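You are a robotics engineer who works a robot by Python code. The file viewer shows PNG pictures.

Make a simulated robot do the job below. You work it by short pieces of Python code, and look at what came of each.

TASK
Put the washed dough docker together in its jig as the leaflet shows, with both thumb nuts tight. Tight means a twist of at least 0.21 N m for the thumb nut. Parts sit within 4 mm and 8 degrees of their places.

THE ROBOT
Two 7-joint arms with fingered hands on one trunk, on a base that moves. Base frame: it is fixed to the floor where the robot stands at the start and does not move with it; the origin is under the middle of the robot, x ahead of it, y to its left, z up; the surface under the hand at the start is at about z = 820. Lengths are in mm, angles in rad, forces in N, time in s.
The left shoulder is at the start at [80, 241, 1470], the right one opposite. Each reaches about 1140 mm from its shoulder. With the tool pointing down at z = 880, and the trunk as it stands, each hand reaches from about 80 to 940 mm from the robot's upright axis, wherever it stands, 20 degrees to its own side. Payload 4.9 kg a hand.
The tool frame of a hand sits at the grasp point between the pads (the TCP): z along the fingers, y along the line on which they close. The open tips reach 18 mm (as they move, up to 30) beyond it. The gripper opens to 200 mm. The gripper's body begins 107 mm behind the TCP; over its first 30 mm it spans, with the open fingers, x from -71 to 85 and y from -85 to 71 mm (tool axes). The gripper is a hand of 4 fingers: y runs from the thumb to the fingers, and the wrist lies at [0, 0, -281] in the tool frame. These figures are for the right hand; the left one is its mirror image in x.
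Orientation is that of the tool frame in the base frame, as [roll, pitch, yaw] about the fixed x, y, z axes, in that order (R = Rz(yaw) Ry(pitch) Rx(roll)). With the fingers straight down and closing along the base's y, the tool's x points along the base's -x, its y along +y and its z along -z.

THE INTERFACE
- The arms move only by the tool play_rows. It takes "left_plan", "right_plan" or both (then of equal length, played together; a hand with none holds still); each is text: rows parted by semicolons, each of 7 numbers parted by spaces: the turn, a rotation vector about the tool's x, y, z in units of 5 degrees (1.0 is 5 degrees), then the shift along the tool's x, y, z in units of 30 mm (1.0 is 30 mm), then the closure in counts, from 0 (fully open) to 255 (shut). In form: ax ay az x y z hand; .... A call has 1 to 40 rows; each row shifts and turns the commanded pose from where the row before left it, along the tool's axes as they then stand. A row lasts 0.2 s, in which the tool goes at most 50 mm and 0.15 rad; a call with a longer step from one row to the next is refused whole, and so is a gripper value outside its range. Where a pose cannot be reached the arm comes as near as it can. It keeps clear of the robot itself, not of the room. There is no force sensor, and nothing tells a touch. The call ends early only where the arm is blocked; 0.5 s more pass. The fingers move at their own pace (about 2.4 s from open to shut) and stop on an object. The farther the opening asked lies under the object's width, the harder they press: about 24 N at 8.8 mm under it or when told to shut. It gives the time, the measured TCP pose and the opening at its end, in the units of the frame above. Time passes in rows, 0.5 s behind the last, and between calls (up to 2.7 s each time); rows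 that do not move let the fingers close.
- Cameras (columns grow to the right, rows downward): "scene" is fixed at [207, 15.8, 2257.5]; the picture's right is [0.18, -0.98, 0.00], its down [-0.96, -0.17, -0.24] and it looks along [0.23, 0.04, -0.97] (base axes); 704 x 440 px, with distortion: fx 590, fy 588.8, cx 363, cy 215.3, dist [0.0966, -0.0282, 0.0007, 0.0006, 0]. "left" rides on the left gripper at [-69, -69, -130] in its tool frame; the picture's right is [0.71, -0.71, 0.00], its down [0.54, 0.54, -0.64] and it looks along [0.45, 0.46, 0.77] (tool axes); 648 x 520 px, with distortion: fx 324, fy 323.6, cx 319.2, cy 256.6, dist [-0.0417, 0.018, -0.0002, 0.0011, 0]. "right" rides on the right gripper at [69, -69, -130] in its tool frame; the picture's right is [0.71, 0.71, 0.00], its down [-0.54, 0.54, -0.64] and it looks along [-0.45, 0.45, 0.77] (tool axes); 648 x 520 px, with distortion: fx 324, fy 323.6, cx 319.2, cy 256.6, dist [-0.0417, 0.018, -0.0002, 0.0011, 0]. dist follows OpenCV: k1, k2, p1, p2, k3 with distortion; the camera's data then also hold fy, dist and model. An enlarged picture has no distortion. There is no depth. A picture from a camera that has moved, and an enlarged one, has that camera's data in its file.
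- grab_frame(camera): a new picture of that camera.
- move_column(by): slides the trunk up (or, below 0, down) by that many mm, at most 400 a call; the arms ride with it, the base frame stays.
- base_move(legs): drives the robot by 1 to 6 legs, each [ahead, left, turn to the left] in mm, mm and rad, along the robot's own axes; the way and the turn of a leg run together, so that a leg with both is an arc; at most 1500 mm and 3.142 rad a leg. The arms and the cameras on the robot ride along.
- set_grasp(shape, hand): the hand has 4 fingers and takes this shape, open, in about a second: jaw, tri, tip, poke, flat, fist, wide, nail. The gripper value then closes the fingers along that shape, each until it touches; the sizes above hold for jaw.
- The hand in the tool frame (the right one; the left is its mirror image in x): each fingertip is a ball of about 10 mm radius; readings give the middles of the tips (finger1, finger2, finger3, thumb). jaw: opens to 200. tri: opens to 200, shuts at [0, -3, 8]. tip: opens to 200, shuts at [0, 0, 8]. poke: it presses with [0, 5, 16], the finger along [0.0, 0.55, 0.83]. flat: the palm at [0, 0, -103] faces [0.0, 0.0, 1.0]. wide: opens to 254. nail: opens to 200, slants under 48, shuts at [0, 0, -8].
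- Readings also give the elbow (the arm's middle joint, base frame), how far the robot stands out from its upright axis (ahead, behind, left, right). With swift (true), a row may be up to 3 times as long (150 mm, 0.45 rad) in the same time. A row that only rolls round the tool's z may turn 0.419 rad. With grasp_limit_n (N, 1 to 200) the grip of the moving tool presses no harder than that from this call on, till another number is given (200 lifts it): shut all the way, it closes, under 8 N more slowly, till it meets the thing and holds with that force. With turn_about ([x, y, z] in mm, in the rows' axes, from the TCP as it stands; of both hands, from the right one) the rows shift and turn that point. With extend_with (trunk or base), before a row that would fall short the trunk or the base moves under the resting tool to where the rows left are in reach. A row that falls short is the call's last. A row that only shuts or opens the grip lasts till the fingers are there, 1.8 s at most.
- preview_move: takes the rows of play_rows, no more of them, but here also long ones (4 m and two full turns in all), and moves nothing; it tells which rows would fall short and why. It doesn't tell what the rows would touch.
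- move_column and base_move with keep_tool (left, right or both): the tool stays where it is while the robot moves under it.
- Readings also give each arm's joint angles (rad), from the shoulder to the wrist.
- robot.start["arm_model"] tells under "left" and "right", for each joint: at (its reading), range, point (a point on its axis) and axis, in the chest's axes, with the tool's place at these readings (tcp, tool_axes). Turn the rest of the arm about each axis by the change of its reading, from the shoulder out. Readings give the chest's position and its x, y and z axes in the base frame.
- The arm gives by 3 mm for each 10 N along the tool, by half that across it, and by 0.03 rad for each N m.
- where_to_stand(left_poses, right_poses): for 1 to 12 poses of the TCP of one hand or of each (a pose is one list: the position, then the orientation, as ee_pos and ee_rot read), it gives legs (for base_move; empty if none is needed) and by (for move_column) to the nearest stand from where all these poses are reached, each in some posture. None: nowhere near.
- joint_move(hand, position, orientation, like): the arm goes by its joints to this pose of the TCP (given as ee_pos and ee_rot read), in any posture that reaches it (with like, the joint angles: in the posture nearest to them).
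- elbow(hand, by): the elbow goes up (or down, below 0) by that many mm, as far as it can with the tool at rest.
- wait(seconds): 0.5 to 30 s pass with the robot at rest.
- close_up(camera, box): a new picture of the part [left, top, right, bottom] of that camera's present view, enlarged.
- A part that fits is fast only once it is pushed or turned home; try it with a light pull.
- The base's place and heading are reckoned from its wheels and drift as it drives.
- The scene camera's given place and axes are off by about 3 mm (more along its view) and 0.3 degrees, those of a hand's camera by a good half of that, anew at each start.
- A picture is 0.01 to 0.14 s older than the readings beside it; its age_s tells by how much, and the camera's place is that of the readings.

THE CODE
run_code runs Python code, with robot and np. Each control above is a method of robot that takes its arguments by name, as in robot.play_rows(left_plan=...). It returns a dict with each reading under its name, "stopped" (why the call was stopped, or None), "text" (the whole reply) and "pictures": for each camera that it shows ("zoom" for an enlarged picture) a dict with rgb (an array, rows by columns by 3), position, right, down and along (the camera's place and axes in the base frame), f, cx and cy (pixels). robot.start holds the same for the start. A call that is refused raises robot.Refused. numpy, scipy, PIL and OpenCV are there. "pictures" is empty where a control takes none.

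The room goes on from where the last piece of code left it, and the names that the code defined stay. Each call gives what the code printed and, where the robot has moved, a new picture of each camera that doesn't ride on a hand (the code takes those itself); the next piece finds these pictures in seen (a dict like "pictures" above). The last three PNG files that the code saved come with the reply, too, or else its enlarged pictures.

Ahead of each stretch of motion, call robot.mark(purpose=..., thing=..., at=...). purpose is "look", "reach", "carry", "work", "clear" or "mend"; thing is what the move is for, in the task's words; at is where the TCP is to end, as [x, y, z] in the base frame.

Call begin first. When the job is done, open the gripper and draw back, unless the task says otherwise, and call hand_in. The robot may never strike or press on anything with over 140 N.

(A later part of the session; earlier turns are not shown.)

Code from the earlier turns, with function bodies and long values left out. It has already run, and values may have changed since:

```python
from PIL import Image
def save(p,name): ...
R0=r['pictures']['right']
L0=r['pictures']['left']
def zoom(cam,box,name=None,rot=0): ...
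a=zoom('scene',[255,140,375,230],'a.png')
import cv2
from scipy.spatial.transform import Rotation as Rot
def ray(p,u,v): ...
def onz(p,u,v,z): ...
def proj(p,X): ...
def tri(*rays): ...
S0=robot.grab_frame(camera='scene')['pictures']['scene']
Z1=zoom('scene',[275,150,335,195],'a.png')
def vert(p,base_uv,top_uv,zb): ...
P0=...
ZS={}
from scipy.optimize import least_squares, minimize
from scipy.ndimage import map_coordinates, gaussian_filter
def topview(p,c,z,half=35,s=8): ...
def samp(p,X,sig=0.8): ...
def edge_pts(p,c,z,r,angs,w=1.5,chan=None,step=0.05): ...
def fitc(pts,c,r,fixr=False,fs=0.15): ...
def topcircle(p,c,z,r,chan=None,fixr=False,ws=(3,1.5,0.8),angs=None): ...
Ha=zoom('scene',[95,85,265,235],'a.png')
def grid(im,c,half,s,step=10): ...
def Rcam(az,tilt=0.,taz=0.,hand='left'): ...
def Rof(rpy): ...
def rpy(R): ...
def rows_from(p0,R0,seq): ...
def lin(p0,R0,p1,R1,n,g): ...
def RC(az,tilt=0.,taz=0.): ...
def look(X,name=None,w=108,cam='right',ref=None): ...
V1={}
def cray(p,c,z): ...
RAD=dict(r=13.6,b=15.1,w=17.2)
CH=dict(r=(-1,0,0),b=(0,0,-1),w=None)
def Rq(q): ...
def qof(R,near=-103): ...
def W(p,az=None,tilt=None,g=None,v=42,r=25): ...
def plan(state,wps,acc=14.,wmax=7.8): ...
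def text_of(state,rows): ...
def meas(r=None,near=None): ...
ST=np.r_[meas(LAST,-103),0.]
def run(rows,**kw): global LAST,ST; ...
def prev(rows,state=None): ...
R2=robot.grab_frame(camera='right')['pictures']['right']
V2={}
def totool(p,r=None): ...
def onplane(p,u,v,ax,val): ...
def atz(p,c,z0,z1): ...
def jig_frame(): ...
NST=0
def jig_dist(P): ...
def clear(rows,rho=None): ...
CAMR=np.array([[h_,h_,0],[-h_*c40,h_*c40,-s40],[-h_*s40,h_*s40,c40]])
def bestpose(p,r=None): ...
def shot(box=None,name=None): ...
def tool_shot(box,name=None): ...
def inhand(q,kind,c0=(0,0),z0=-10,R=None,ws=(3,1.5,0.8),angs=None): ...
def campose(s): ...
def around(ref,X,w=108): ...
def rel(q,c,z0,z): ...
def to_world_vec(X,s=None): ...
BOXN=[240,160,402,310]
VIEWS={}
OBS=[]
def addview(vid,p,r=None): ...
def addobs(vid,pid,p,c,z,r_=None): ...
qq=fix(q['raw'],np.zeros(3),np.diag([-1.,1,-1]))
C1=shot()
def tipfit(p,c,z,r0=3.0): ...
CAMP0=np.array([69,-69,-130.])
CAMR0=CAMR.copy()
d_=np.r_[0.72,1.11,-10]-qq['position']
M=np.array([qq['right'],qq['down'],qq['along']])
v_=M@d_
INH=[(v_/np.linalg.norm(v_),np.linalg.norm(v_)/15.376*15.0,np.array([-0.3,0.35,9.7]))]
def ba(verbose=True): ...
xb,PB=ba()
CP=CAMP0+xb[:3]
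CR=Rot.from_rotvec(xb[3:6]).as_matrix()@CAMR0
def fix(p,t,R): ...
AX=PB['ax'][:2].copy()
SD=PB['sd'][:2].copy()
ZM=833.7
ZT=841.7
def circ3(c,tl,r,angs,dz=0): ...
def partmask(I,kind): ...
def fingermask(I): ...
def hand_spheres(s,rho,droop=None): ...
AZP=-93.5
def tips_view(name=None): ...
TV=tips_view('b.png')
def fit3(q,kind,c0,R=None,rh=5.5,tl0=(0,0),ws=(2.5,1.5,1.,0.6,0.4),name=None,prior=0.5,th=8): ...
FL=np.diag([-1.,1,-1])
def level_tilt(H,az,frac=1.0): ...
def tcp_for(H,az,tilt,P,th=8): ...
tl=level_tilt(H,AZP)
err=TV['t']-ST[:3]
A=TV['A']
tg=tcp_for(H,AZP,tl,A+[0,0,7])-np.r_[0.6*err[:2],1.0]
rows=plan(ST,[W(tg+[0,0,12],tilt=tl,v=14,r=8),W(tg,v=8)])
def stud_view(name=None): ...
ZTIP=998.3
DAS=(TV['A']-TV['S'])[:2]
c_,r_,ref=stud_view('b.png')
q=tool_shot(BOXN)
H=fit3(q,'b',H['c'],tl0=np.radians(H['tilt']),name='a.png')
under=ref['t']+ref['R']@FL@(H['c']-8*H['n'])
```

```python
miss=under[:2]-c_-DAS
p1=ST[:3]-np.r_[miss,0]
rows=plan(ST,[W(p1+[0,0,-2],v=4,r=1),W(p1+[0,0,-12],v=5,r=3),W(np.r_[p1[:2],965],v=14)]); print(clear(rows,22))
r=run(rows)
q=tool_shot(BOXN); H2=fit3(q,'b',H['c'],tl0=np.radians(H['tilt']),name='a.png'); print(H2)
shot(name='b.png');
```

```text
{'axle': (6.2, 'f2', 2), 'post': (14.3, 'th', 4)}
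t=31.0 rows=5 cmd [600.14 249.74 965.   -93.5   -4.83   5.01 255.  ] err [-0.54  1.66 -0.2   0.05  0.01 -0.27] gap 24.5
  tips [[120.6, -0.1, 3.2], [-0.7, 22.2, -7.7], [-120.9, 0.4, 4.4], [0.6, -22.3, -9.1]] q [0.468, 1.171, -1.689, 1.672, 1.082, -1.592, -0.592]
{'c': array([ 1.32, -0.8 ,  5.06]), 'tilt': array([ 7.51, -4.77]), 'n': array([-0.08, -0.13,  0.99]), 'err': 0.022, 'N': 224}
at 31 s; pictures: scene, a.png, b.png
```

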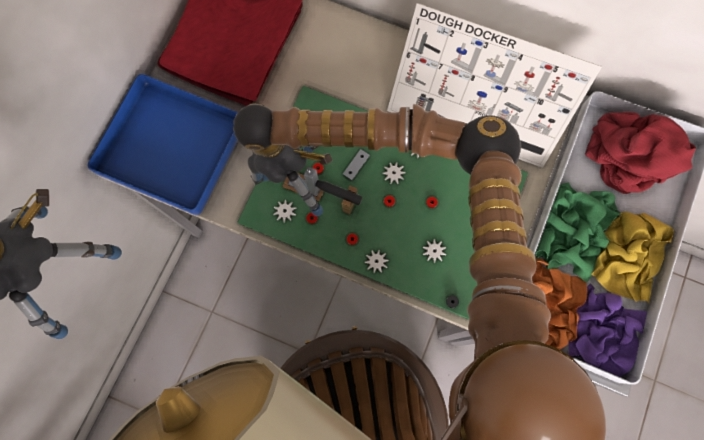

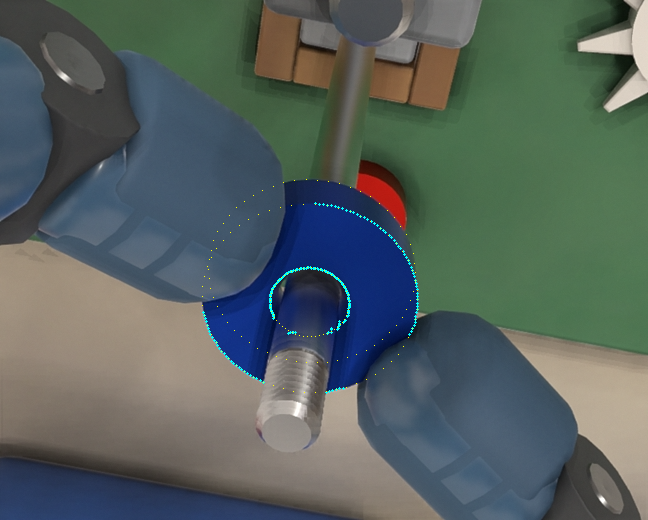

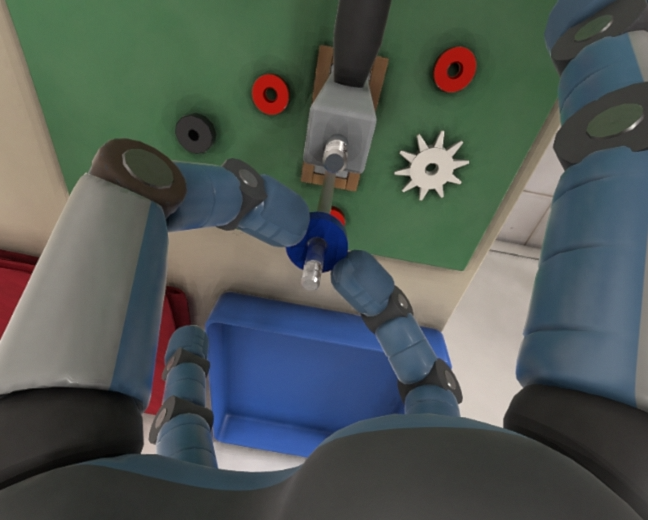

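```python
def wheel_fit(p,c0,z=None,ws=(4,2,1,0.6),name=None):
    z=ZT if z is None else z
    # hole (chamfer) circle and spike tips
    c=np.array(c0[:2],float)
    g=np.arange(-36,36.01,0.25); GX,GY=np.meshgrid(g,g,indexing='ij')
    X=np.stack([GX+c[0],GY+c[1],np.full(GX.shape,z-3.5)],-1); I=samp(p,X,0.6); valid=~np.isnan(I[...,0]); I=np.nan_to_num(I)
    Wm=(I[...,0]>0.97*I[...,1])&(I[...,0]>I[...,2])&(I[...,0]>90)&(I[...,0]<1.35*I[...,2])
    Gm=(I[...,1]>1.15*I[...,0])&(I[...,1]>1.1*I[...,2])
    def model(x,GX,GY):
        dx,dy=GX-x[0],GY-x[1]; r=np.hypot(dx,dy); a=(np.arctan2(dy,dx)-x[2]+np.pi/10)%(np.pi/5)-np.pi/10
        al,lat=r*np.cos(a),abs(r*np.sin(a)); hw=1.15+(29.4-al)*0.2
        return np.minimum(lat-hw,al*0+1e3).clip(min=al-29.4),r
    sel=valid&(Wm|Gm)&(np.hypot(GX,GY)>14); gx,gy,y=GX[sel],GY[sel],np.where(Wm[sel],1.,-1.)
    def cost(x,s):
        d,r=model(x,gx,gy); d=np.minimum(d,r-17.3); return -np.mean(y*np.tanh(-d/s))
    best=min(((cost([dx,dy,ph],1.),dx,dy,ph) for dx in(-3,0,3) for dy in (-3,0,3) for ph in np.radians(np.arange(0,36,4))))
    x=np.array(best[1:],float)
    for s in (1.,0.4): x=minimize(lambda v:cost([v[0],v[1],v[2]/30],s),[x[0],x[1],x[2]*30],method='Nelder-Mead',options=dict(xatol=0.02,fatol=1e-6,initial_simplex=np.array([x[0],x[1],x[2]*30])+np.vstack([np.zeros(3),np.eye(3)*0.7]))).x/[1,1,30]
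    cc=c+x[:2]; ph=np.degrees(x[2])%36
    ch,rh,e=topcircle(p,cc,z,5.5,None,ws=(0.8,0.5),fixr=True)
    if name:
        t=topview(p,cc,z-3.5,36,6)
        for k in range(10):
            a=np.radians(ph+36*k); cv2.circle(t,(int(216-6*29.4*np.sin(a)),int(216-6*29.4*np.cos(a))),3,(255,0,0),-1)
        Image.fromarray(t).save(name)
    return cc,ph,ch
# scene -> present frame
SC={};PH={}
for k in P0:
    X=onz(S0,*P0[k],ZT+3)
    if k[0]=='w':
        cc,ph,ch=wheel_fit(ZS[k],X,ZT+3); SC[k]=cc; PH[k]=ph
    elif k[0] in 'rb': SC[k]=topcircle(ZS[k],X,ZT+3,RAD[k[0]],CH[k[0]],ws=(3,1.5,.8))[0]
    else: SC[k]=X[:2]
ks=['b1','b2','r1','r2','r3']; A_=np.array([SC[k] for k in ks]); B_=np.array([PB[k][:2] for k in ks])
def sim(x,A): return (A-600*np.array([1,.3]))@(x[3]*np.array([[np.cos(x[2]),np.sin(x[2])],[-np.sin(x[2]),np.cos(x[2])]]))+x[:2]
ref=shot()
pw=shot(around(ref,np.r_[SC['w8']+[-1,-7],ZT],w=120)); cc,ph,ch=wheel_fit(pw,SC['w8']+[-1,-7],name='a.png'); print('w8',cc,ph,ch,PH['w8'])
cw1=wheel_fit(fix(C1,C1['t'],C1['R']),SC['w1']+[-1,-7]); print('w1',cw1,PH['w1'])
A_=np.vstack([A_,SC['w8'],SC['w1']]);B_=np.vstack([B_,cc,cw1[0]])
xs=least_squares(lambda x:(sim(x,A_)-B_).ravel(),[600,175,0,1]); print(xs.x,np.degrees(xs.x[2]),xs.fun)
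POS={k:sim(xs.x,SC[k]) for k in SC}; POS['w8']=cc
for k in ks: POS[k]=PB[k][:2].copy()
del POS['b2']
for k in POS: print(k,POS[k],round(PH[k],1) if k in PH else '')
st=robot.start
Image.fromarray(np.hstack([grid(topview(Ha,st['left_ee_pos'],1185+z,100,3.5),st['left_ee_pos'],100,3.5,20) for z in (120,140)])).save('b.png')
print('tray',[sim(xs.x,onz(S0,u,v,875)[:2]) for u,v in ((245,116),(202,215),(88,168))])
print('handle end',tri(ray(a if isinstance(a,dict) else Z1,577,297),ray(fix(V1['pl'],*VIEWS['V1']),0,0))[0] if False else '')
save(ref,'c.png')
```

```text
w8 [520.46 262.13] 8.372902240141814 [520.71 261.84] 8.245973281742202
w1 (array([752.02,  87.45]), np.float64(12.295233102495766), array([752.27,  87.42])) 12.088451657677583
[598.88 173.76   0.     1.  ] 0.20207976490916635 [ 0.17  0.38 -0.06 -0.04 -0.19 -0.08  0.03 -0.06 -0.04 -0.35  0.38  0.24 -0.29 -0.09]
w1 [751.73  87.36] 12.1
w2 [745.47 -38.13] 3.2
w3 [666.62  12.77] 29.6
w4 [ 698.05 -215.39] 27.4
w5 [ 604.59 -223.02] 5.2
w6 [ 487.9  -117.57] 9.2
w7 [437.18  16.66] 33.1
w8 [520.46 262.13] 8.2
r1 [604.39 311.34] 
r2 [644.39 203.18] 
r3 [514.71 192.97] 
r4 [480.52  84.81] 
r5 [591.92  11.61] 
r6 [607.58 -92.8 ] 
r7 [ 504.79 -251.72] 
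b1 [753.34 274.66] 
n1 [709.74 228.74] 
n2 [ 377.41 -175.66] 
pl [671.57 110.6 ] 
tray [array([735.64, 404.6 ]), array([467.94, 448.41]), array([533.47, 743.35])]
handle end
at 31 s; pictures: a.png, b.png, c.png
```

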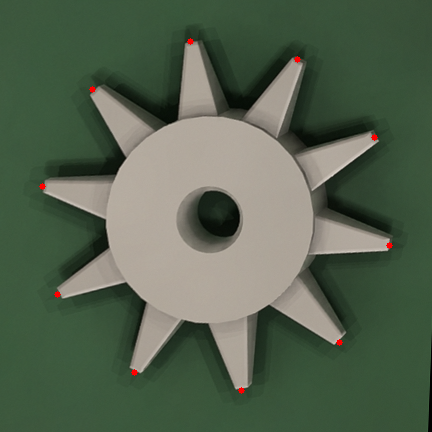

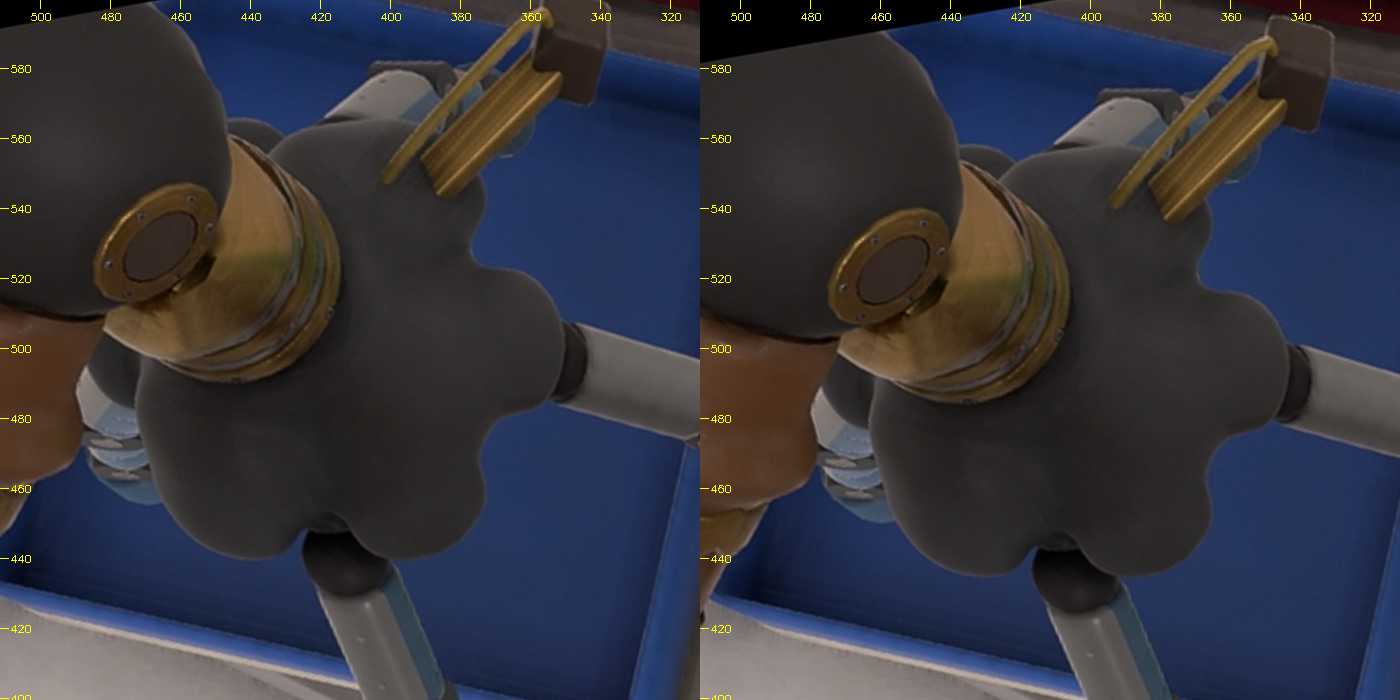

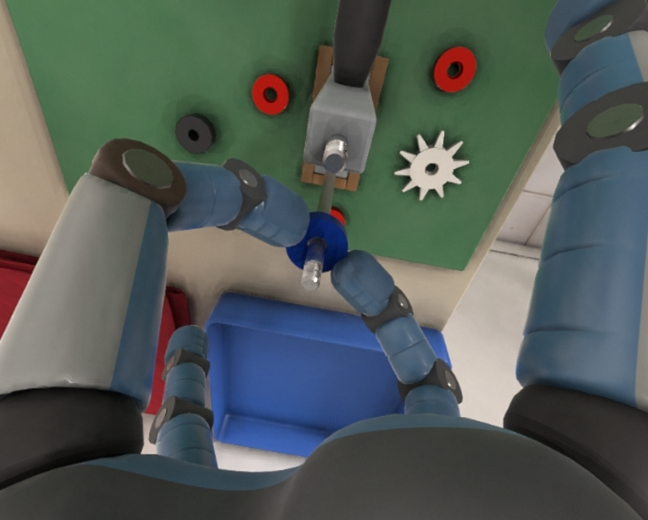

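```python
print('leaflet',tri(ray(S0,417,4),ray(R0,260,392)),tri(ray(S0,388,112),ray(R0,339,243)),tri(ray(S0,545,168),ray(R0,168,29)))
print('tray corner',tri(ray(S0,201,214),ray(L0,297,128)),tri(ray(S0,88,168),ray(L0,160,224)))
print('handle end',tri(ray(S0,360,201),ray(R0,494,182)), 'table corner',onz(S0,497,338,833),onz(S0,560,150,833))
UH,VH=jig_frame()
def uv(P): P=np.asarray(P,float); return (P[...,:2]-AX)@UH,(P[...,:2]-AX)@VH
def xy(u,v): return AX+u*UH+v*VH
for nm,pt in dict(leafL=(826,50),leafR=(735,-357),tray1=(735.6,404.6),tray2=(468,448),edge1=(472,466),edge2=(310,-293),mat1=(481,366),mat2=(858,287),mat3=(342,-229)).items(): print(nm,np.round(uv(pt),0))
print({k:tuple(np.round(uv(v),0).tolist()) for k,v in POS.items()})
zoom('scene',[440,60,704,400],'a.png');
```

```text
leaflet (array([ 984.9 ,   32.18, 1082.93]), [1.2676336067316984, 1.2676336067320462]) (array([833.58,  61.57, 823.26]), [0.5159625643649222, 0.5159625643648192]) (array([ 743.26, -347.05,  846.94]), [1.0602085275809496, 1.0602085275810842])
tray corner (array([480.11, 473.83, 833.29]), [2.831196272633455, 2.831196272633467]) (array([542.38, 762.19, 848.62]), [0.7702732972034306, 0.7702732972035773])
handle end (array([561.36,  86.05, 909.56]), [0.6923177791115072, 0.6923177791115372]) table corner [ 310.49 -284.73  833.  ] [ 801.88 -382.96  833.  ]
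leafL [149. 265.]
leafR [566. 264.]
tray1 [-178.  100.]
tray2 [-162. -171.]
edge1 [-181. -170.]
edge2 [ 595. -165.]
mat1 [ -85. -140.]
mat2 [-89. 245.]
mat3 [ 526. -148.]
{'w1': (129.0, 184.0), 'w2': (253.0, 205.0), 'w3': (220.0, 117.0), 'w4': (436.0, 197.0), 'w5': (463.0, 108.0), 'w6': (386.0, -29.0), 'w7': (266.0, -108.0), 'w8': (8.0, -79.0), 'r1': (-58.0, -8.0), 'r2': (39.0, 55.0), 'r3': (77.0, -70.0), 'r4': (190.0, -80.0), 'r5': (237.0, 45.0), 'r6': (336.0, 82.0), 'r7': (513.0, 16.0), 'b1': (-55.0, 145.0), 'n1': (-0.0, 113.0), 'n2': (466.0, -125.0), 'pl': (123.0, 101.0)}
at 31 s; pictures: a.png
```

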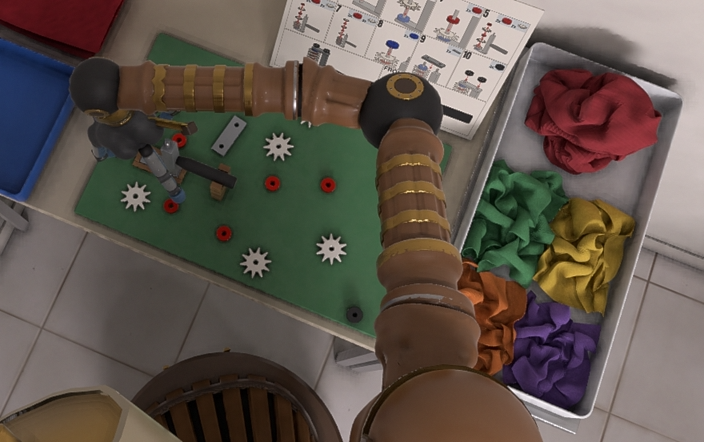

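```python
PLAZ=-24.6
def obst(P,skip=()):
    U,Vv=uv(P); Z=P[:,2]
    def box(u0,u1,v0,v1,z0,z1,U=U,Vv=Vv): return np.linalg.norm(np.maximum(np.stack([abs(U-(u0+u1)/2)-(u1-u0)/2,abs(Vv-(v0+v1)/2)-(v1-v0)/2,abs(Z-(z0+z1)/2)-(z1-z0)/2],1),0),axis=1)
    def cyl(u0,v0,r,z0,z1): return np.hypot(np.maximum(np.hypot(U-u0,Vv-v0)-r,0),np.maximum(abs(Z-(z0+z1)/2)-(z1-z0)/2,0))
    D=dict(axle=cyl(0,0,4,ZM,ZTIP),stud=cyl(52,0,4,ZM,ZTIP),post=box(41.5,62.5,-12,12,ZM,ZTIP-21),handle=box(62,184,-12,12,896,922),support=box(136,162,-26,26,ZM,925),jig=box(-24,78,-22,22,ZM,ZM+10),
           tray=box(-480,-160,-175,105,ZM,880),bin=box(590,950,-250,500,700,940),cloth=box(-480,-150,130,480,ZM,870))
    n=np.array([-0.85,0.527]); dl=(Vv-262)*n[0]+(Z-830)*n[1]
    D['leaflet']=np.hypot(np.maximum(np.maximum(dl,Z-1090),0),np.maximum(abs(U-357)-215,0))
    if NST>1: D['stack']=cyl(0,0,30,ZM,ZM+8+NST*8)
    for k,c in POS.items():
        if k in skip: continue
        u0,v0=uv(c)
        if k=='pl':
            d=P[:,:2]-c; a=np.radians(PLAZ); D[k]=box(-39,39,-14,14,ZM,ZM+8,d@[np.cos(a),np.sin(a)],d@[-np.sin(a),np.cos(a)])
        else: D[k]=cyl(u0,v0,dict(w=29.5,r=13.5,b=15,n=15)[k[0]],ZM,ZM+dict(w=7,r=8,b=8,n=12)[k[0]])
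    return D
def clear(rows,rho=None,skip=(),lim=15,droop=None):
    best={}
    for i,s in enumerate(np.atleast_2d(rows)):
        P,rad,lab=hand_spheres(s,rho if rho else 10+100*(1-s[6]/255),droop)
        for k,d in obst(P,skip).items():
            j=np.argmin(d-rad); val=(d-rad)[j]
            if k not in best or val<best[k][0]: best[k]=(round(float(val),1),str(lab[j]),i)
    return {k:v for k,v in best.items() if v[0]<lim}
def yaws(k,c=None,tilt=0,rng=(-230,20),thr=4):
    c=POS[k] if c is None else c
    if k[0]=='w': azs=[a for a in PH[k]+18-45+36*np.arange(-8,3) if rng[0]<=a<=rng[1]]
    else: azs=np.arange(rng[0],rng[1],6.)
    out=[]
    for az in azs:
        s=np.r_[c,835.7,az,0,0,200]
        cl=clear(s,34 if k[0]=='w' else 31,skip=(k,),lim=30,droop=[(146,-12),(135,-8),(120,-8)])
        m=min(cl.items(),key=lambda t:t[1][0]) if cl else ('',(30,''))
        if m[1][0]>=thr: out.append((round(float(az),1),m[1][0],m[0]))
    return out
NST=1
for k in ['w1','w2','w3','w4','w5','w6','w7','w8']: print(k,yaws(k,thr=2))
for k in ['r4','r5','r6','r7','b1','n1','n2']: print(k,yaws(k,rng=(-170,-20)))
```

```text
w1 [(-122.9, 19.0, 'w3')]
w2 []
w3 []
w4 [(-215.6, 3.3, 'w5'), (-71.6, 2.6, 'bin'), (-35.6, 3.3, 'w5')]
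w5 []
w6 [(-161.8, 4.3, 'w5'), (-89.8, 3.5, 'r5'), (-53.8, 14.0, 'r7'), (18.2, 4.3, 'w5')]
w7 [(-173.9, 4.0, 'r4'), (-65.9, 16.1, 'r4'), (6.1, 4.0, 'r4')]
w8 []
r4 []
r5 []
r6 [(-170.0, 10.2, 'w4'), (-164.0, 19.0, 'w7'), (-158.0, 24.8, 'w7'), (-152.0, 20.4, 'w6'), (-146.0, 8.4, 'w6')]
r7 []
b1 []
n1 [(-98.0, 8.0, 'jig'), (-92.0, 6.6, 'support')]
n2 [(-152.0, 12.8, 'r7'), (-146.0, 27.1, 'r7'), (-140.0, 29.3, 'w6'), (-134.0, 17.4, 'w6'), (-128.0, 5.1, 'w6')]
at 31 s; pictures: none, as the robot has not moved
```

```python
def yaw_table(k,c=None,rng=(-235,15),step=5.,lean=None):
    c=POS[k] if c is None else c
    if k[0]=='w': azs=[a for a in PH[k]+18-45+36*np.arange(-8,3) if rng[0]<=a<=rng[1]]
    else: azs=np.arange(rng[0],rng[1],step)
    T={}
    for az in azs:
        tl=(0,0)
        if lean:
            a=np.radians(az-45); d=np.array([np.cos(a),np.sin(a)]); d=d if d@VH<0 else -d; tl=d*lean
        s=np.r_[c,835.7,az,tl,200]
        if lean: s[:3]=np.r_[c,843.7]-Rq(s[3:6])@[0,0,-8]
        T[round(float(az),1)]={o:v[0] for o,v in clear(s,34 if k[0]=='w' else 31,skip=(k,),lim=25,droop=[(146,-12),(135,-8),(122,-8)]).items()}
    return T
TAB={k:yaw_table(k) for k in POS if k not in ('r1','r2','pl')}
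def opts(k,gone,thr=4,T=None):
    out=[]
    for az,cl in (T or TAB[k]).items():
        m=min([(v,o) for o,v in cl.items() if o not in gone]+[(25,'')])
        if m[0]>=thr: out.append((az,m[0],m[1]))
    return sorted(out,key=lambda t:abs(t[0]-AZP))
allp=set(POS)
for k in TAB: print(k,'static only:',[(o[0],o[1]) for o in opts(k,allp-{'pl','n1','n2','b1'},3)][:8])
for lean in (6,12,18):
    for k in ('w8','r3'): print(k,lean,opts(k,set(),2,yaw_table(k,lean=lean))[:8])
```

```text
w1 static only: [(-122.9, 24.6)]
w2 static only: []
w3 static only: [(-105.4, 25), (-69.4, 4.7)]
w4 static only: [(-35.6, 8.3), (-215.6, 8.3)]
w5 static only: [(-129.8, 12.4), (-165.8, 12.9), (14.2, 12.9)]
w6 static only: [(-89.8, 12.1), (-125.8, 14.3), (-53.8, 25), (-161.8, 25), (-17.8, 25), (-197.8, 25), (-233.8, 25)]
w7 static only: [(-65.9, 25), (-137.9, 25), (-29.9, 25), (-173.9, 25), (6.1, 25), (-209.9, 25)]
w8 static only: []
r3 static only: []
r4 static only: [(-75.0, 4.5), (-70.0, 5.8), (-160.0, 6.8), (-165.0, 12.8), (-170.0, 13.7), (-175.0, 8.9), (5.0, 8.9), (10.0, 13.7)]
r5 static only: [(-150.0, 7.8), (-155.0, 14.1), (-160.0, 16.7), (-165.0, 16.7), (-170.0, 12.9), (-175.0, 6.5), (5.0, 6.5), (10.0, 12.9)]
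r6 static only: [(-95.0, 25), (-90.0, 25), (-100.0, 25), (-85.0, 25), (-105.0, 25), (-80.0, 25), (-110.0, 25), (-75.0, 25)]
r7 static only: []
b1 static only: [(-145.0, 9.3), (-150.0, 5.3)]
n1 static only: [(-95.0, 10.6), (-90.0, 5.6), (-100.0, 3.9), (-35.0, 8.2), (-30.0, 9.4), (-25.0, 5.9), (-205.0, 3.8), (-210.0, 9.4)]
n2 static only: [(-100.0, 6.2), (-105.0, 15.3), (-110.0, 22.5), (-115.0, 23.4), (-120.0, 24.9), (-125.0, 25), (-130.0, 25), (-135.0, 25)]
w8 6 []
r3 6 []
w8 12 []
r3 12 []
w8 18 []
r3 18 []
at 31 s; pictures: none, as the robot has not moved
```

```python
def ttool(p): return fix(p,np.zeros(3),np.eye(3))
T=ttool(R2)
print('open43 thumb',onplane(T,113,157,0,12),onplane(T,226,162,0,10),' f2',onplane(T,456,392,0,12),onplane(T,415,312,0,10))
print('shut thumb',onplane(T,143,168,0,12),onplane(T,246,182,0,10))
zoom('scene',[480,200,600,380],'a.png')
Image.fromarray(cv2.resize(np.asarray(R0['rgb'])[0:120,0:240].astype(np.uint8),None,fx=4,fy=4,interpolation=cv2.INTER_CUBIC)).save('b.png')
for z in (830,860,890,920): print(z,'bin rim',[np.round(uv(sim(xs.x,onz(S0,u,v,z)[:2])),0) for u,v in ((563,160),(500,333))],'R0',[np.round(uv(onz(R0,u,v,z)[:2]+[1,-6]),0) for u,v in ((133,20),(155,0),(113,8))])
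for k in ('w2','r7','w8','r3'):
    print(k)
    for az,cl in TAB[k].items():
        cl={o:v for o,v in cl.items() if v<4}
        if min(cl.values(),default=4)>-10: print('  ',az,cl)
```

```text
open43 thumb [ 12.   -80.96 -54.54] [ 10.   -57.6  -16.76]  f2 [ 12.    75.1  -55.13] [ 10.    61.09 -15.09]
shut thumb [ 12.   -74.88 -51.28] [ 10.   -48.16 -19.19]
830 bin rim [array([599., 316.]), array([ 598., -151.])] R0 [array([592., 308.]), array([591., 269.]), array([614., 319.])]
860 bin rim [array([593., 303.]), array([ 592., -154.])] R0 [array([586., 296.]), array([584., 259.]), array([606., 306.])]
890 bin rim [array([588., 289.]), array([ 587., -158.])] R0 [array([580., 283.]), array([578., 248.]), array([599., 292.])]
920 bin rim [array([582., 275.]), array([ 581., -162.])] R0 [array([574., 270.]), array([572., 238.]), array([591., 279.])]
w2
   -59.8 {'leaflet': -1.7, 'w1': -7.0, 'w4': 0.6}
r7
   -175.0 {'bin': -3.6, 'n2': -1.2}
   -170.0 {'bin': -6.4, 'n2': -8.2}
   -130.0 {'bin': -8.7, 'w5': -7.0}
   -125.0 {'bin': -6.4, 'w5': -7.0}
   -120.0 {'bin': -3.7, 'w5': -7.0}
   5.0 {'bin': -3.6, 'n2': -1.2}
   10.0 {'bin': -6.4, 'n2': -8.2}
w8
   -162.8 {'axle': 3.7, 'stud': 3.5, 'post': -5.5, 'jig': 3.2, 'r2': -8.0}
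   -126.8 {'axle': 2.2, 'post': 3.6, 'r3': 1.5}
r3
at 31 s; pictures: a.png, b.png
```

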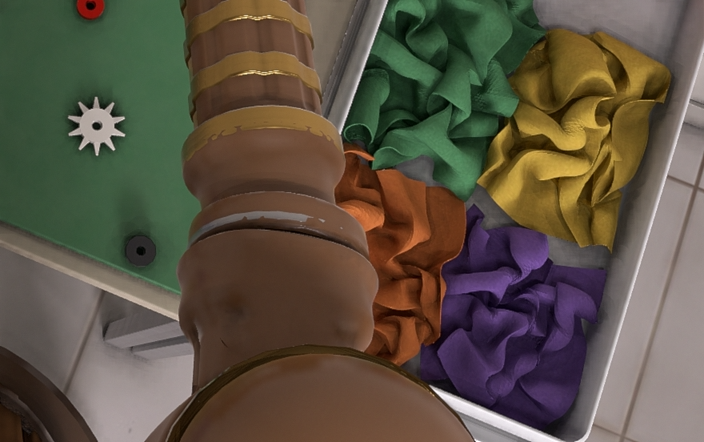

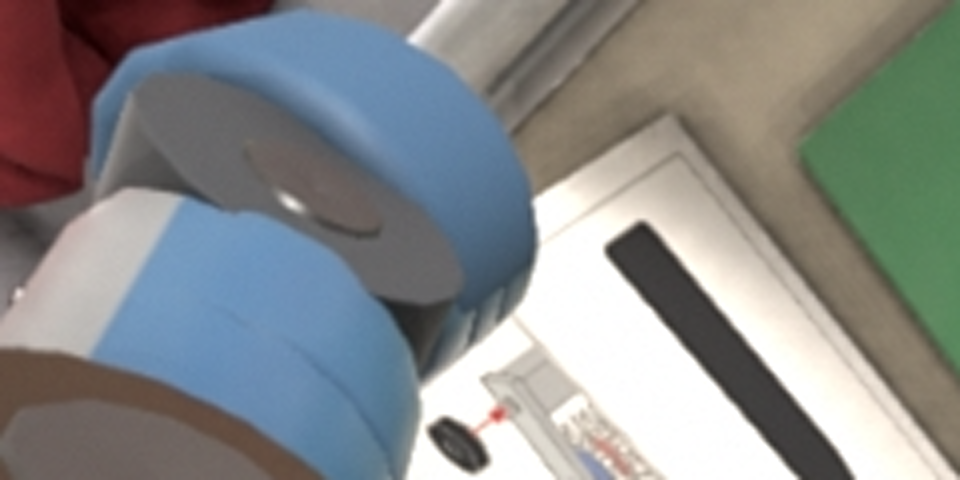

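```python
def hover_to(k,az,g,zh=868,c=None,tilt=(0,0),zup=1022):
    c=POS[k] if c is None else c
    d=c-ST[:2]; L=np.linalg.norm(d); e=d/L
    a0=ST[3]
    wps=[W(np.r_[ST[:2],zup+8],tilt=ST[4:6]*0.3,g=g,v=30,r=25),W(np.r_[c,zup],az=az,tilt=tilt,v=45,r=70),W(np.r_[c,zh],v=38)]
    return plan(ST,wps)
robot.mark(purpose='clear',thing='first blue spacer',at=[600,252,1025])
s=ST.copy(); s[6]=196
r=run([s],grasp_limit_n=200)
shot(name='a.png')
rows=hover_to('w1',-122.9,196); print(len(rows),clear(rows,33),prev(rows))
```

```text
t=32.5 rows=1 cmd [600.14 249.74 965.   -93.5   -4.83   5.01 196.  ] err [-0.64  1.16 -0.1   0.04 -0.03 -0.31] gap 47.3
  tips [[145.0, -0.4, -11.8], [-0.4, 32.8, -8.7], [-144.9, 0.2, -11.9], [-0.9, -32.5, -8.5]] q [0.468, 1.169, -1.689, 1.674, 1.082, -1.592, -0.592]
13 {} every row is in reach
at 33 s; pictures: scene, a.png
```

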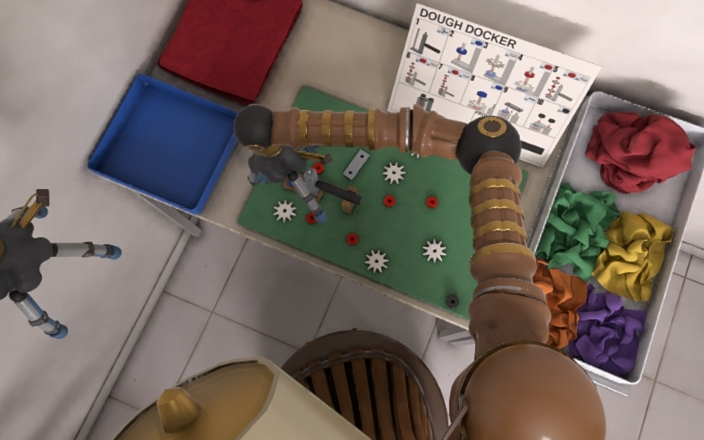

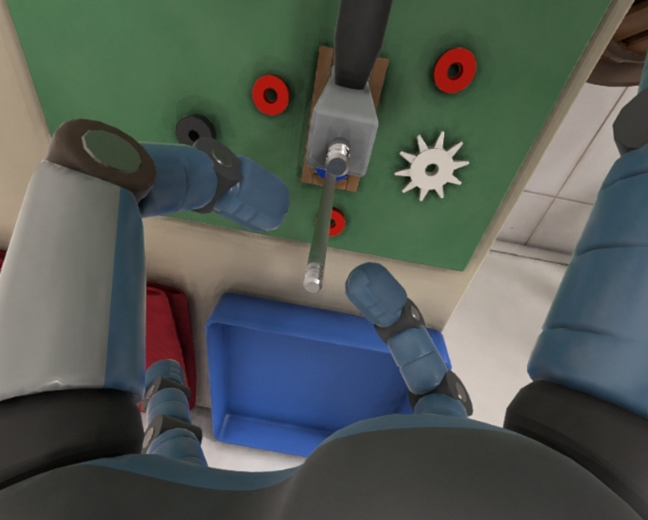

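```python
c_,r_,ref=stud_view(); print('stud now',c_,r_)
robot.mark(purpose='reach',thing='first spiked wheel',at=np.r_[POS['w1'],836].tolist())
r=run(rows)
def see_part(k,name='a.png'):
    ref=shot()
    if k[0]=='w':
        p=shot(around(ref,np.r_[POS[k],ZT],w=200)); cc,ph,ch=wheel_fit(p,POS[k]); 
        cc,ph,ch=wheel_fit(p,cc); print(k,'spikes',cc,'hole',ch,'phase',round(ph,1),'was',POS[k],round(PH[k],1))
        c=ch if np.linalg.norm(ch-cc)<0.8 else cc; PH[k]=ph
    else:
        p=shot(around(ref,np.r_[POS[k],ZT],w=130)); c,r_,e=topcircle(p,POS[k],ZT,dict(r=13.5,b=15)[k[0]],CH[k[0]],ws=(4,2,1,.6)); print(k,c,round(r_,2),round(e,3),'was',POS[k])
        if abs(r_-dict(r=13.5,b=15)[k[0]])>0.35 or e>0.1: print('BAD FIT')
    save(p,name); print('tcp',ref['t'],'offset',c-ref['t'][:2])
    return c,ref
c,ref=see_part('w1'); save(ref,'b.png')
```

```text
stud now [589.26 202.28] 2.9736977008171013
t=35.5 rows=13 cmd [ 751.73   87.36  868.   -122.9     0.      0.    196.  ] err [3.47 0.44 0.7  0.2  0.16 0.07] gap 47.4
  tips [[145.7, 0.5, -12.5], [-0.4, 32.8, -8.7], [-146.3, -0.7, -13.0], [-0.9, -32.5, -8.5]] q [0.798, 1.047, -1.681, 1.421, 1.063, -1.398, -0.628]
w1 spikes [752.39  88.14] hole [752.49  88.07] phase 12.3 was [751.73  87.36] 12.1
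tcp [754.82  88.56 868.39] offset [-2.33 -0.49]
at 35 s; pictures: scene, a.png, b.png
```

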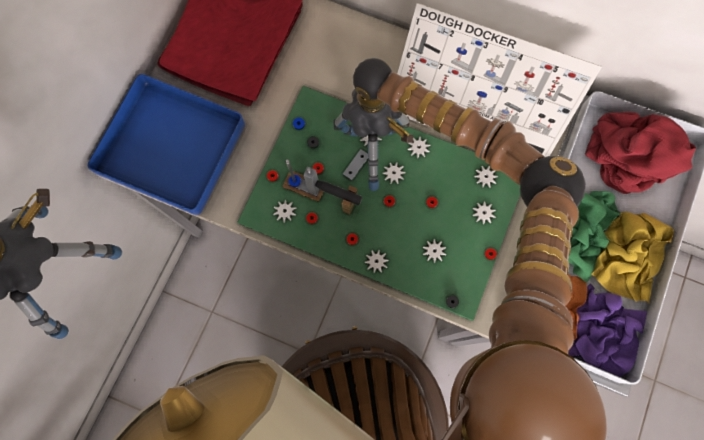

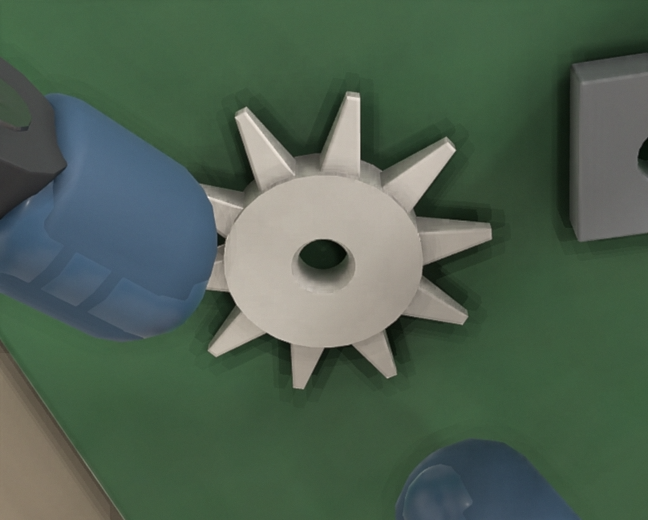

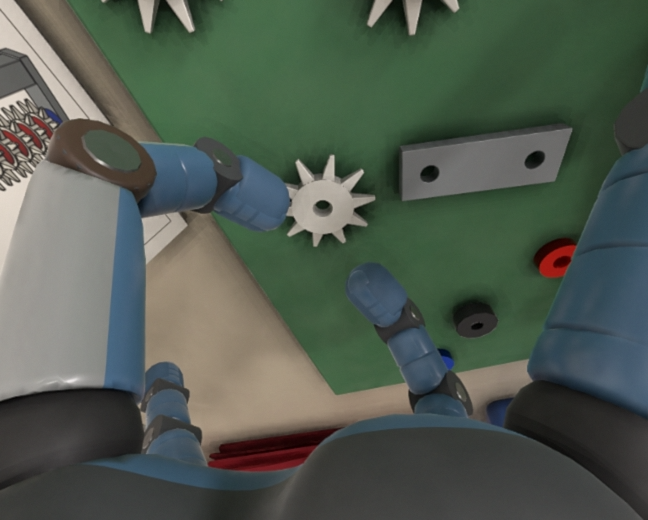

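```python
def rebase(ref):
    global ST
    ST[:3]=ref['t']
ZPICK=835.0
def go_down(c,ref,az=None,z=None):
    rebase(ref); tgt=np.r_[c,ZPICK if z is None else z]
    return run(plan(ST,[W(tgt+[0,0,14],az=az,v=14,r=5),W(tgt,v=5)]))
r=go_down(c,ref,az=PH['w1']+18-45-108)
BOXW=[215,150,431,323]
q=tool_shot(BOXW,'a.png'); print(wheel_fit(q,(0,0),z=6)); print(bestpose(q['raw'])[0])
```

```text
t=36.8 rows=5 cmd [ 752.49   88.07  835.   -122.71    0.      0.    196.  ] err [-2.29  0.63  2.7   0.   -0.    0.02] gap 48.0
  tips [[145.7, 0.5, -12.5], [0.0, 33.1, -8.8], [-146.3, -0.7, -13.0], [0.0, -32.9, -8.8]] q [0.784, 1.018, -1.703, 1.37, 1.042, -1.351, -0.641]
(array([ 0.26, -2.93]), np.float64(35.987812398758976), array([ 0.11, -3.1 ]))
[750.24  88.63 838.07]
at 37 s; pictures: scene, a.png
```

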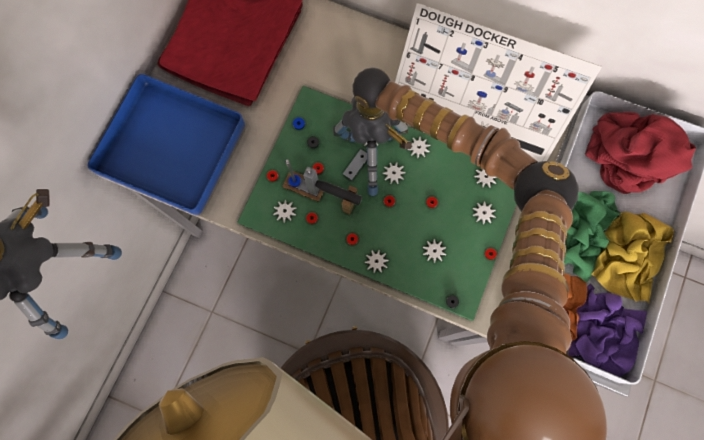

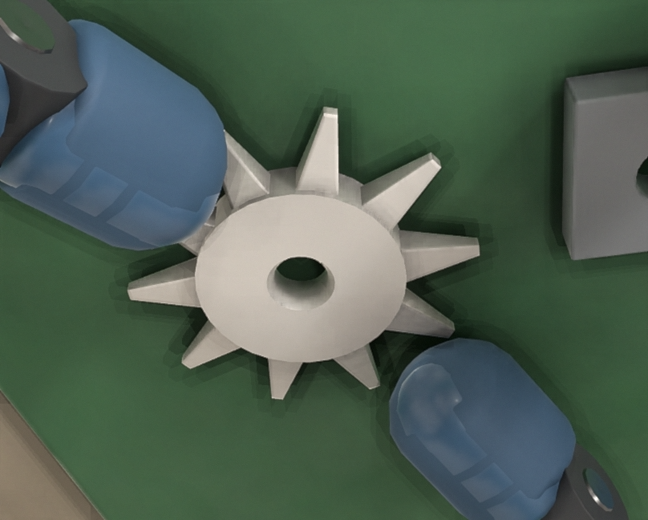

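```python
p=shot(around(shot(),np.r_[POS['w1'],ZT],w=200))
Hw=fit3(q,'w',(1.4,-1.8,3.6),ws=(1.5,1,.6,.4),name='a.png'); print(Hw)
for (pp,nm) in ((V1['w1'],'V1'),(V2['w1'],'V2')):
    pp=fix(pp,*VIEWS[nm]); print(nm,topcircle(pp,POS['w1'],ZT,17.2,None,ws=(1.5,.8,.5)))
print(topcircle(pw,POS['w8'],ZT,17.2,None,ws=(1.5,.8,.5)))
Image.fromarray(grid(topview(q,(0,0),0.0,50,9),(0,0),50,9,10)).save('b.png')
```

```text
{'c': array([ 2.03, -1.24,  2.59]), 'tilt': array([0.03, 0.02]), 'n': array([ 0., -0.,  1.]), 'err': 0.042, 'N': 337}
V1 (array([751.6 ,  87.34]), np.float64(16.987018363685618), np.float64(0.049276242341390386))
V2 (array([751.74,  87.69]), np.float64(16.975701826719593), np.float64(0.02500453506973699))
(array([520.68, 261.87]), np.float64(17.013878814149496), np.float64(0.044369638675467726))
at 37 s; pictures: a.png, b.png
```

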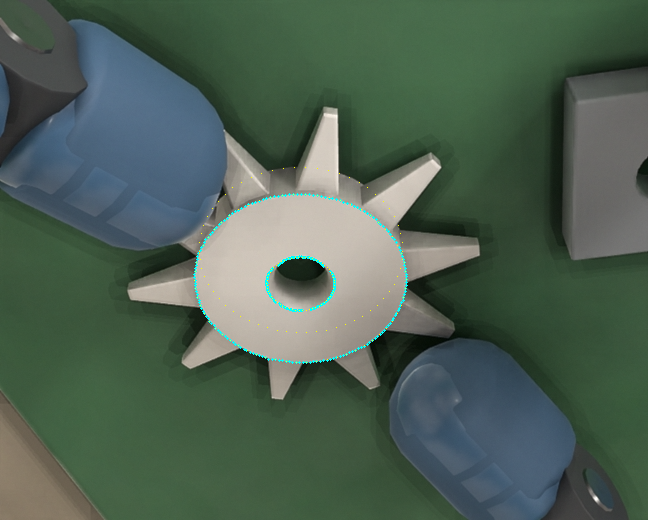

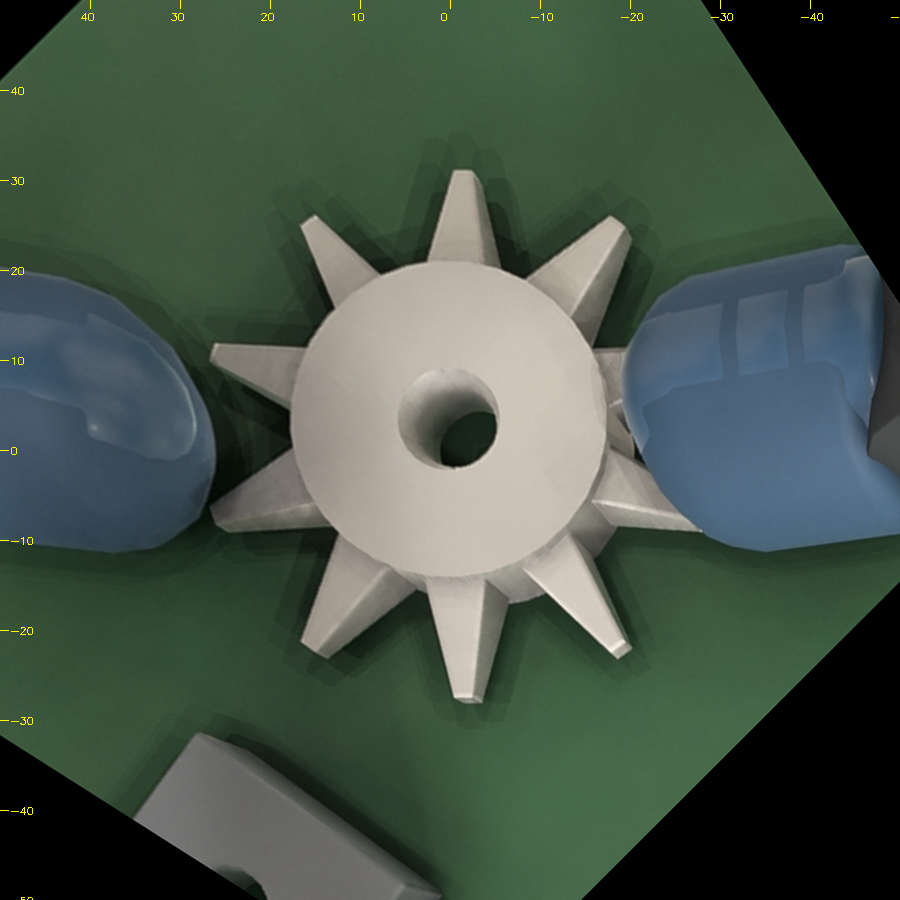

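```python
import functools
_fit3=fit3
def fit3(q,kind,c0,R=None,**kw): return _fit3(q,kind,c0,R=R or dict(b=15.01,r=13.51,w=17.0)[kind],**kw)
Hw=fit3(q,'w',Hw['c'],ws=(1,.6,.4)); print(Hw)
d=to_world_vec([Hw['c'][0]-0.3,Hw['c'][1],0])
s0=ST.copy(); rows=[s0+np.r_[0.3*d[:2],4,0,0,0,0],s0+np.r_[d[:2],4,0,0,0,0],s0+np.r_[d[:2],0.5,0,0,0,0]]
r=run(rows)
q=tool_shot(BOXW); Hw=fit3(q,'w',(0,0,5.5),ws=(2,1,.6,.4),name='a.png'); print(Hw); print(bestpose(q['raw'])[0])
```

```text
{'c': array([ 1.32, -1.92,  3.86]), 'tilt': array([ 0.05, -0.04]), 'n': array([-0., -0.,  1.]), 'err': 0.039, 'N': 335}
t=37.9 rows=3 cmd [ 753.89   86.41  835.5  -122.71    0.      0.    196.  ] err [-1.99  1.09  2.8  -0.17  0.19 -0.05] gap 47.9
  tips [[145.7, 0.5, -12.5], [0.6, 33.5, -8.3], [-146.3, -0.7, -13.0], [-0.5, -32.1, -8.4]] q [0.787, 1.018, -1.702, 1.37, 1.042, -1.351, -0.646]
{'c': array([ 0.64, -0.43,  3.51]), 'tilt': array([-0.01, -0.05]), 'n': array([-0.,  0.,  1.]), 'err': 0.035, 'N': 333}
[751.17  87.85 838.47]
at 38 s; pictures: scene, a.png
```

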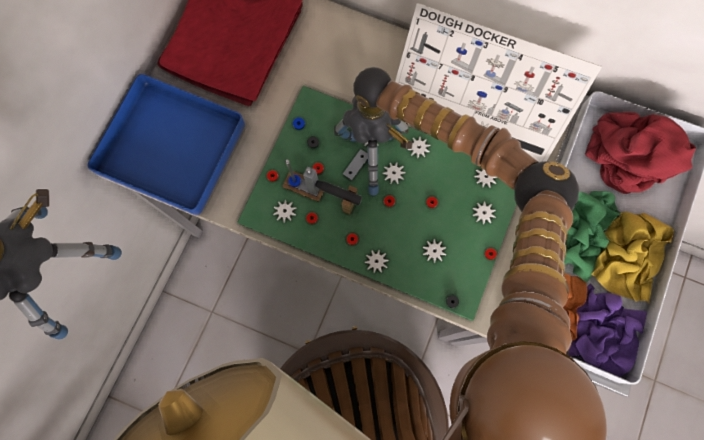

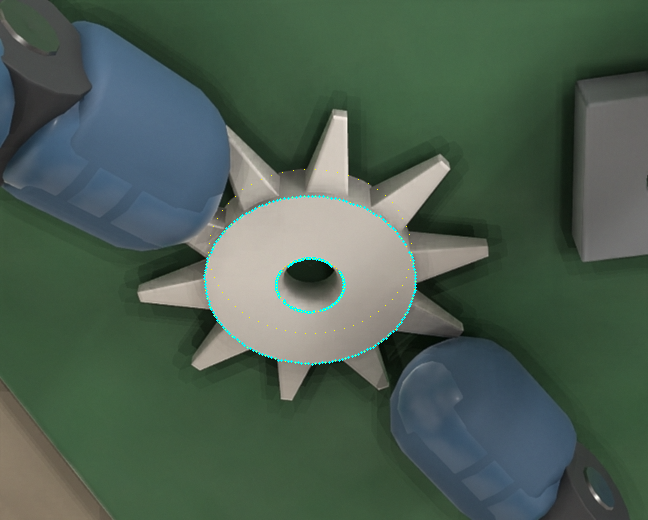

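```python
s1=ST.copy(); s1[2]-=2.0
r=run([s1])
q=tool_shot(BOXW); Hw=fit3(q,'w',Hw['c']+[0,0,1],ws=(2,1,.6,.4)); print(Hw)
s2=ST.copy(); s2[6]=255
r=run([s2],grasp_limit_n=5)
q=tool_shot(BOXW); Hw=fit3(q,'w',Hw['c'],ws=(2,1,.6,.4),name='a.png'); print(Hw); print(bestpose(q['raw'])[0])
```

```text
t=38.4 rows=1 cmd [ 753.89   86.41  833.5  -122.71    0.      0.    196.  ] err [-1.99  1.09  4.6  -0.17  0.08 -0.08] gap 47.7
  tips [[145.7, 0.5, -12.5], [0.6, 33.5, -8.3], [-146.3, -0.7, -13.0], [-0.3, -32.0, -9.7]] q [0.787, 1.016, -1.702, 1.367, 1.042, -1.349, -0.648]
{'c': array([ 0.68, -0.37,  3.71]), 'tilt': array([-0.08, -0.1 ]), 'n': array([-0.,  0.,  1.]), 'err': 0.035, 'N': 334}
t=39.1 rows=1 cmd [ 753.89   86.41  833.5  -122.71    0.      0.    255.  ] err [-1.69  0.59  4.7  -0.17  0.08 -0.08] gap 38.3
  tips [[145.7, 0.5, -12.5], [0.9, 27.5, -8.5], [-146.3, -0.7, -13.0], [0.1, -26.6, -9.2]] q [0.787, 1.016, -1.702, 1.367, 1.042, -1.349, -0.649]
{'c': array([0.44, 0.14, 3.79]), 'tilt': array([-0.07, -0.06]), 'n': array([-0.,  0.,  1.]), 'err': 0.04, 'N': 329}
[752.63  86.92 837.4 ]
at 39 s; pictures: scene, a.png
```

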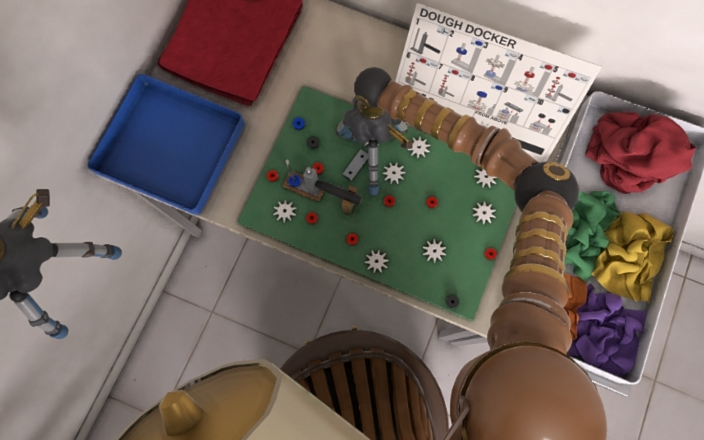

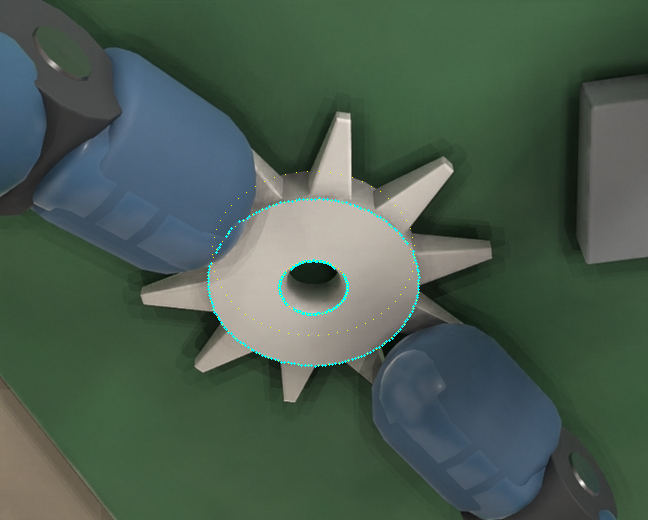

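```python
s1=ST.copy(); s1[2]=837.2
r=run([s1,s1,s1])
q=tool_shot(BOXW); Hw=fit3(q,'w',Hw['c'],ws=(2,1,.6,.4),name='a.png'); print(Hw); print(bestpose(q['raw'])[0])
zoom('right',[300,235,408,321],'b.png'); shot(name='c.png');
```

```text
t=40.2 rows=3 cmd [ 753.89   86.41  837.2  -122.71    0.      0.    255.  ] err [-3.39 -2.11  3.   -0.29 -0.01  0.03] gap 24.4
  tips [[145.7, 0.5, -12.5], [1.5, 25.6, -6.7], [-146.3, -0.7, -13.0], [0.0, -19.7, -7.2]] q [0.791, 1.019, -1.702, 1.375, 1.04, -1.358, -0.644]
{'c': array([2.27, 1.92, 0.62]), 'tilt': array([-0.02, -0.17]), 'n': array([-0.,  0.,  1.]), 'err': 0.036, 'N': 289}
[751.35  84.46 840.37]
at 40 s; pictures: scene, a.png, b.png, c.png
```

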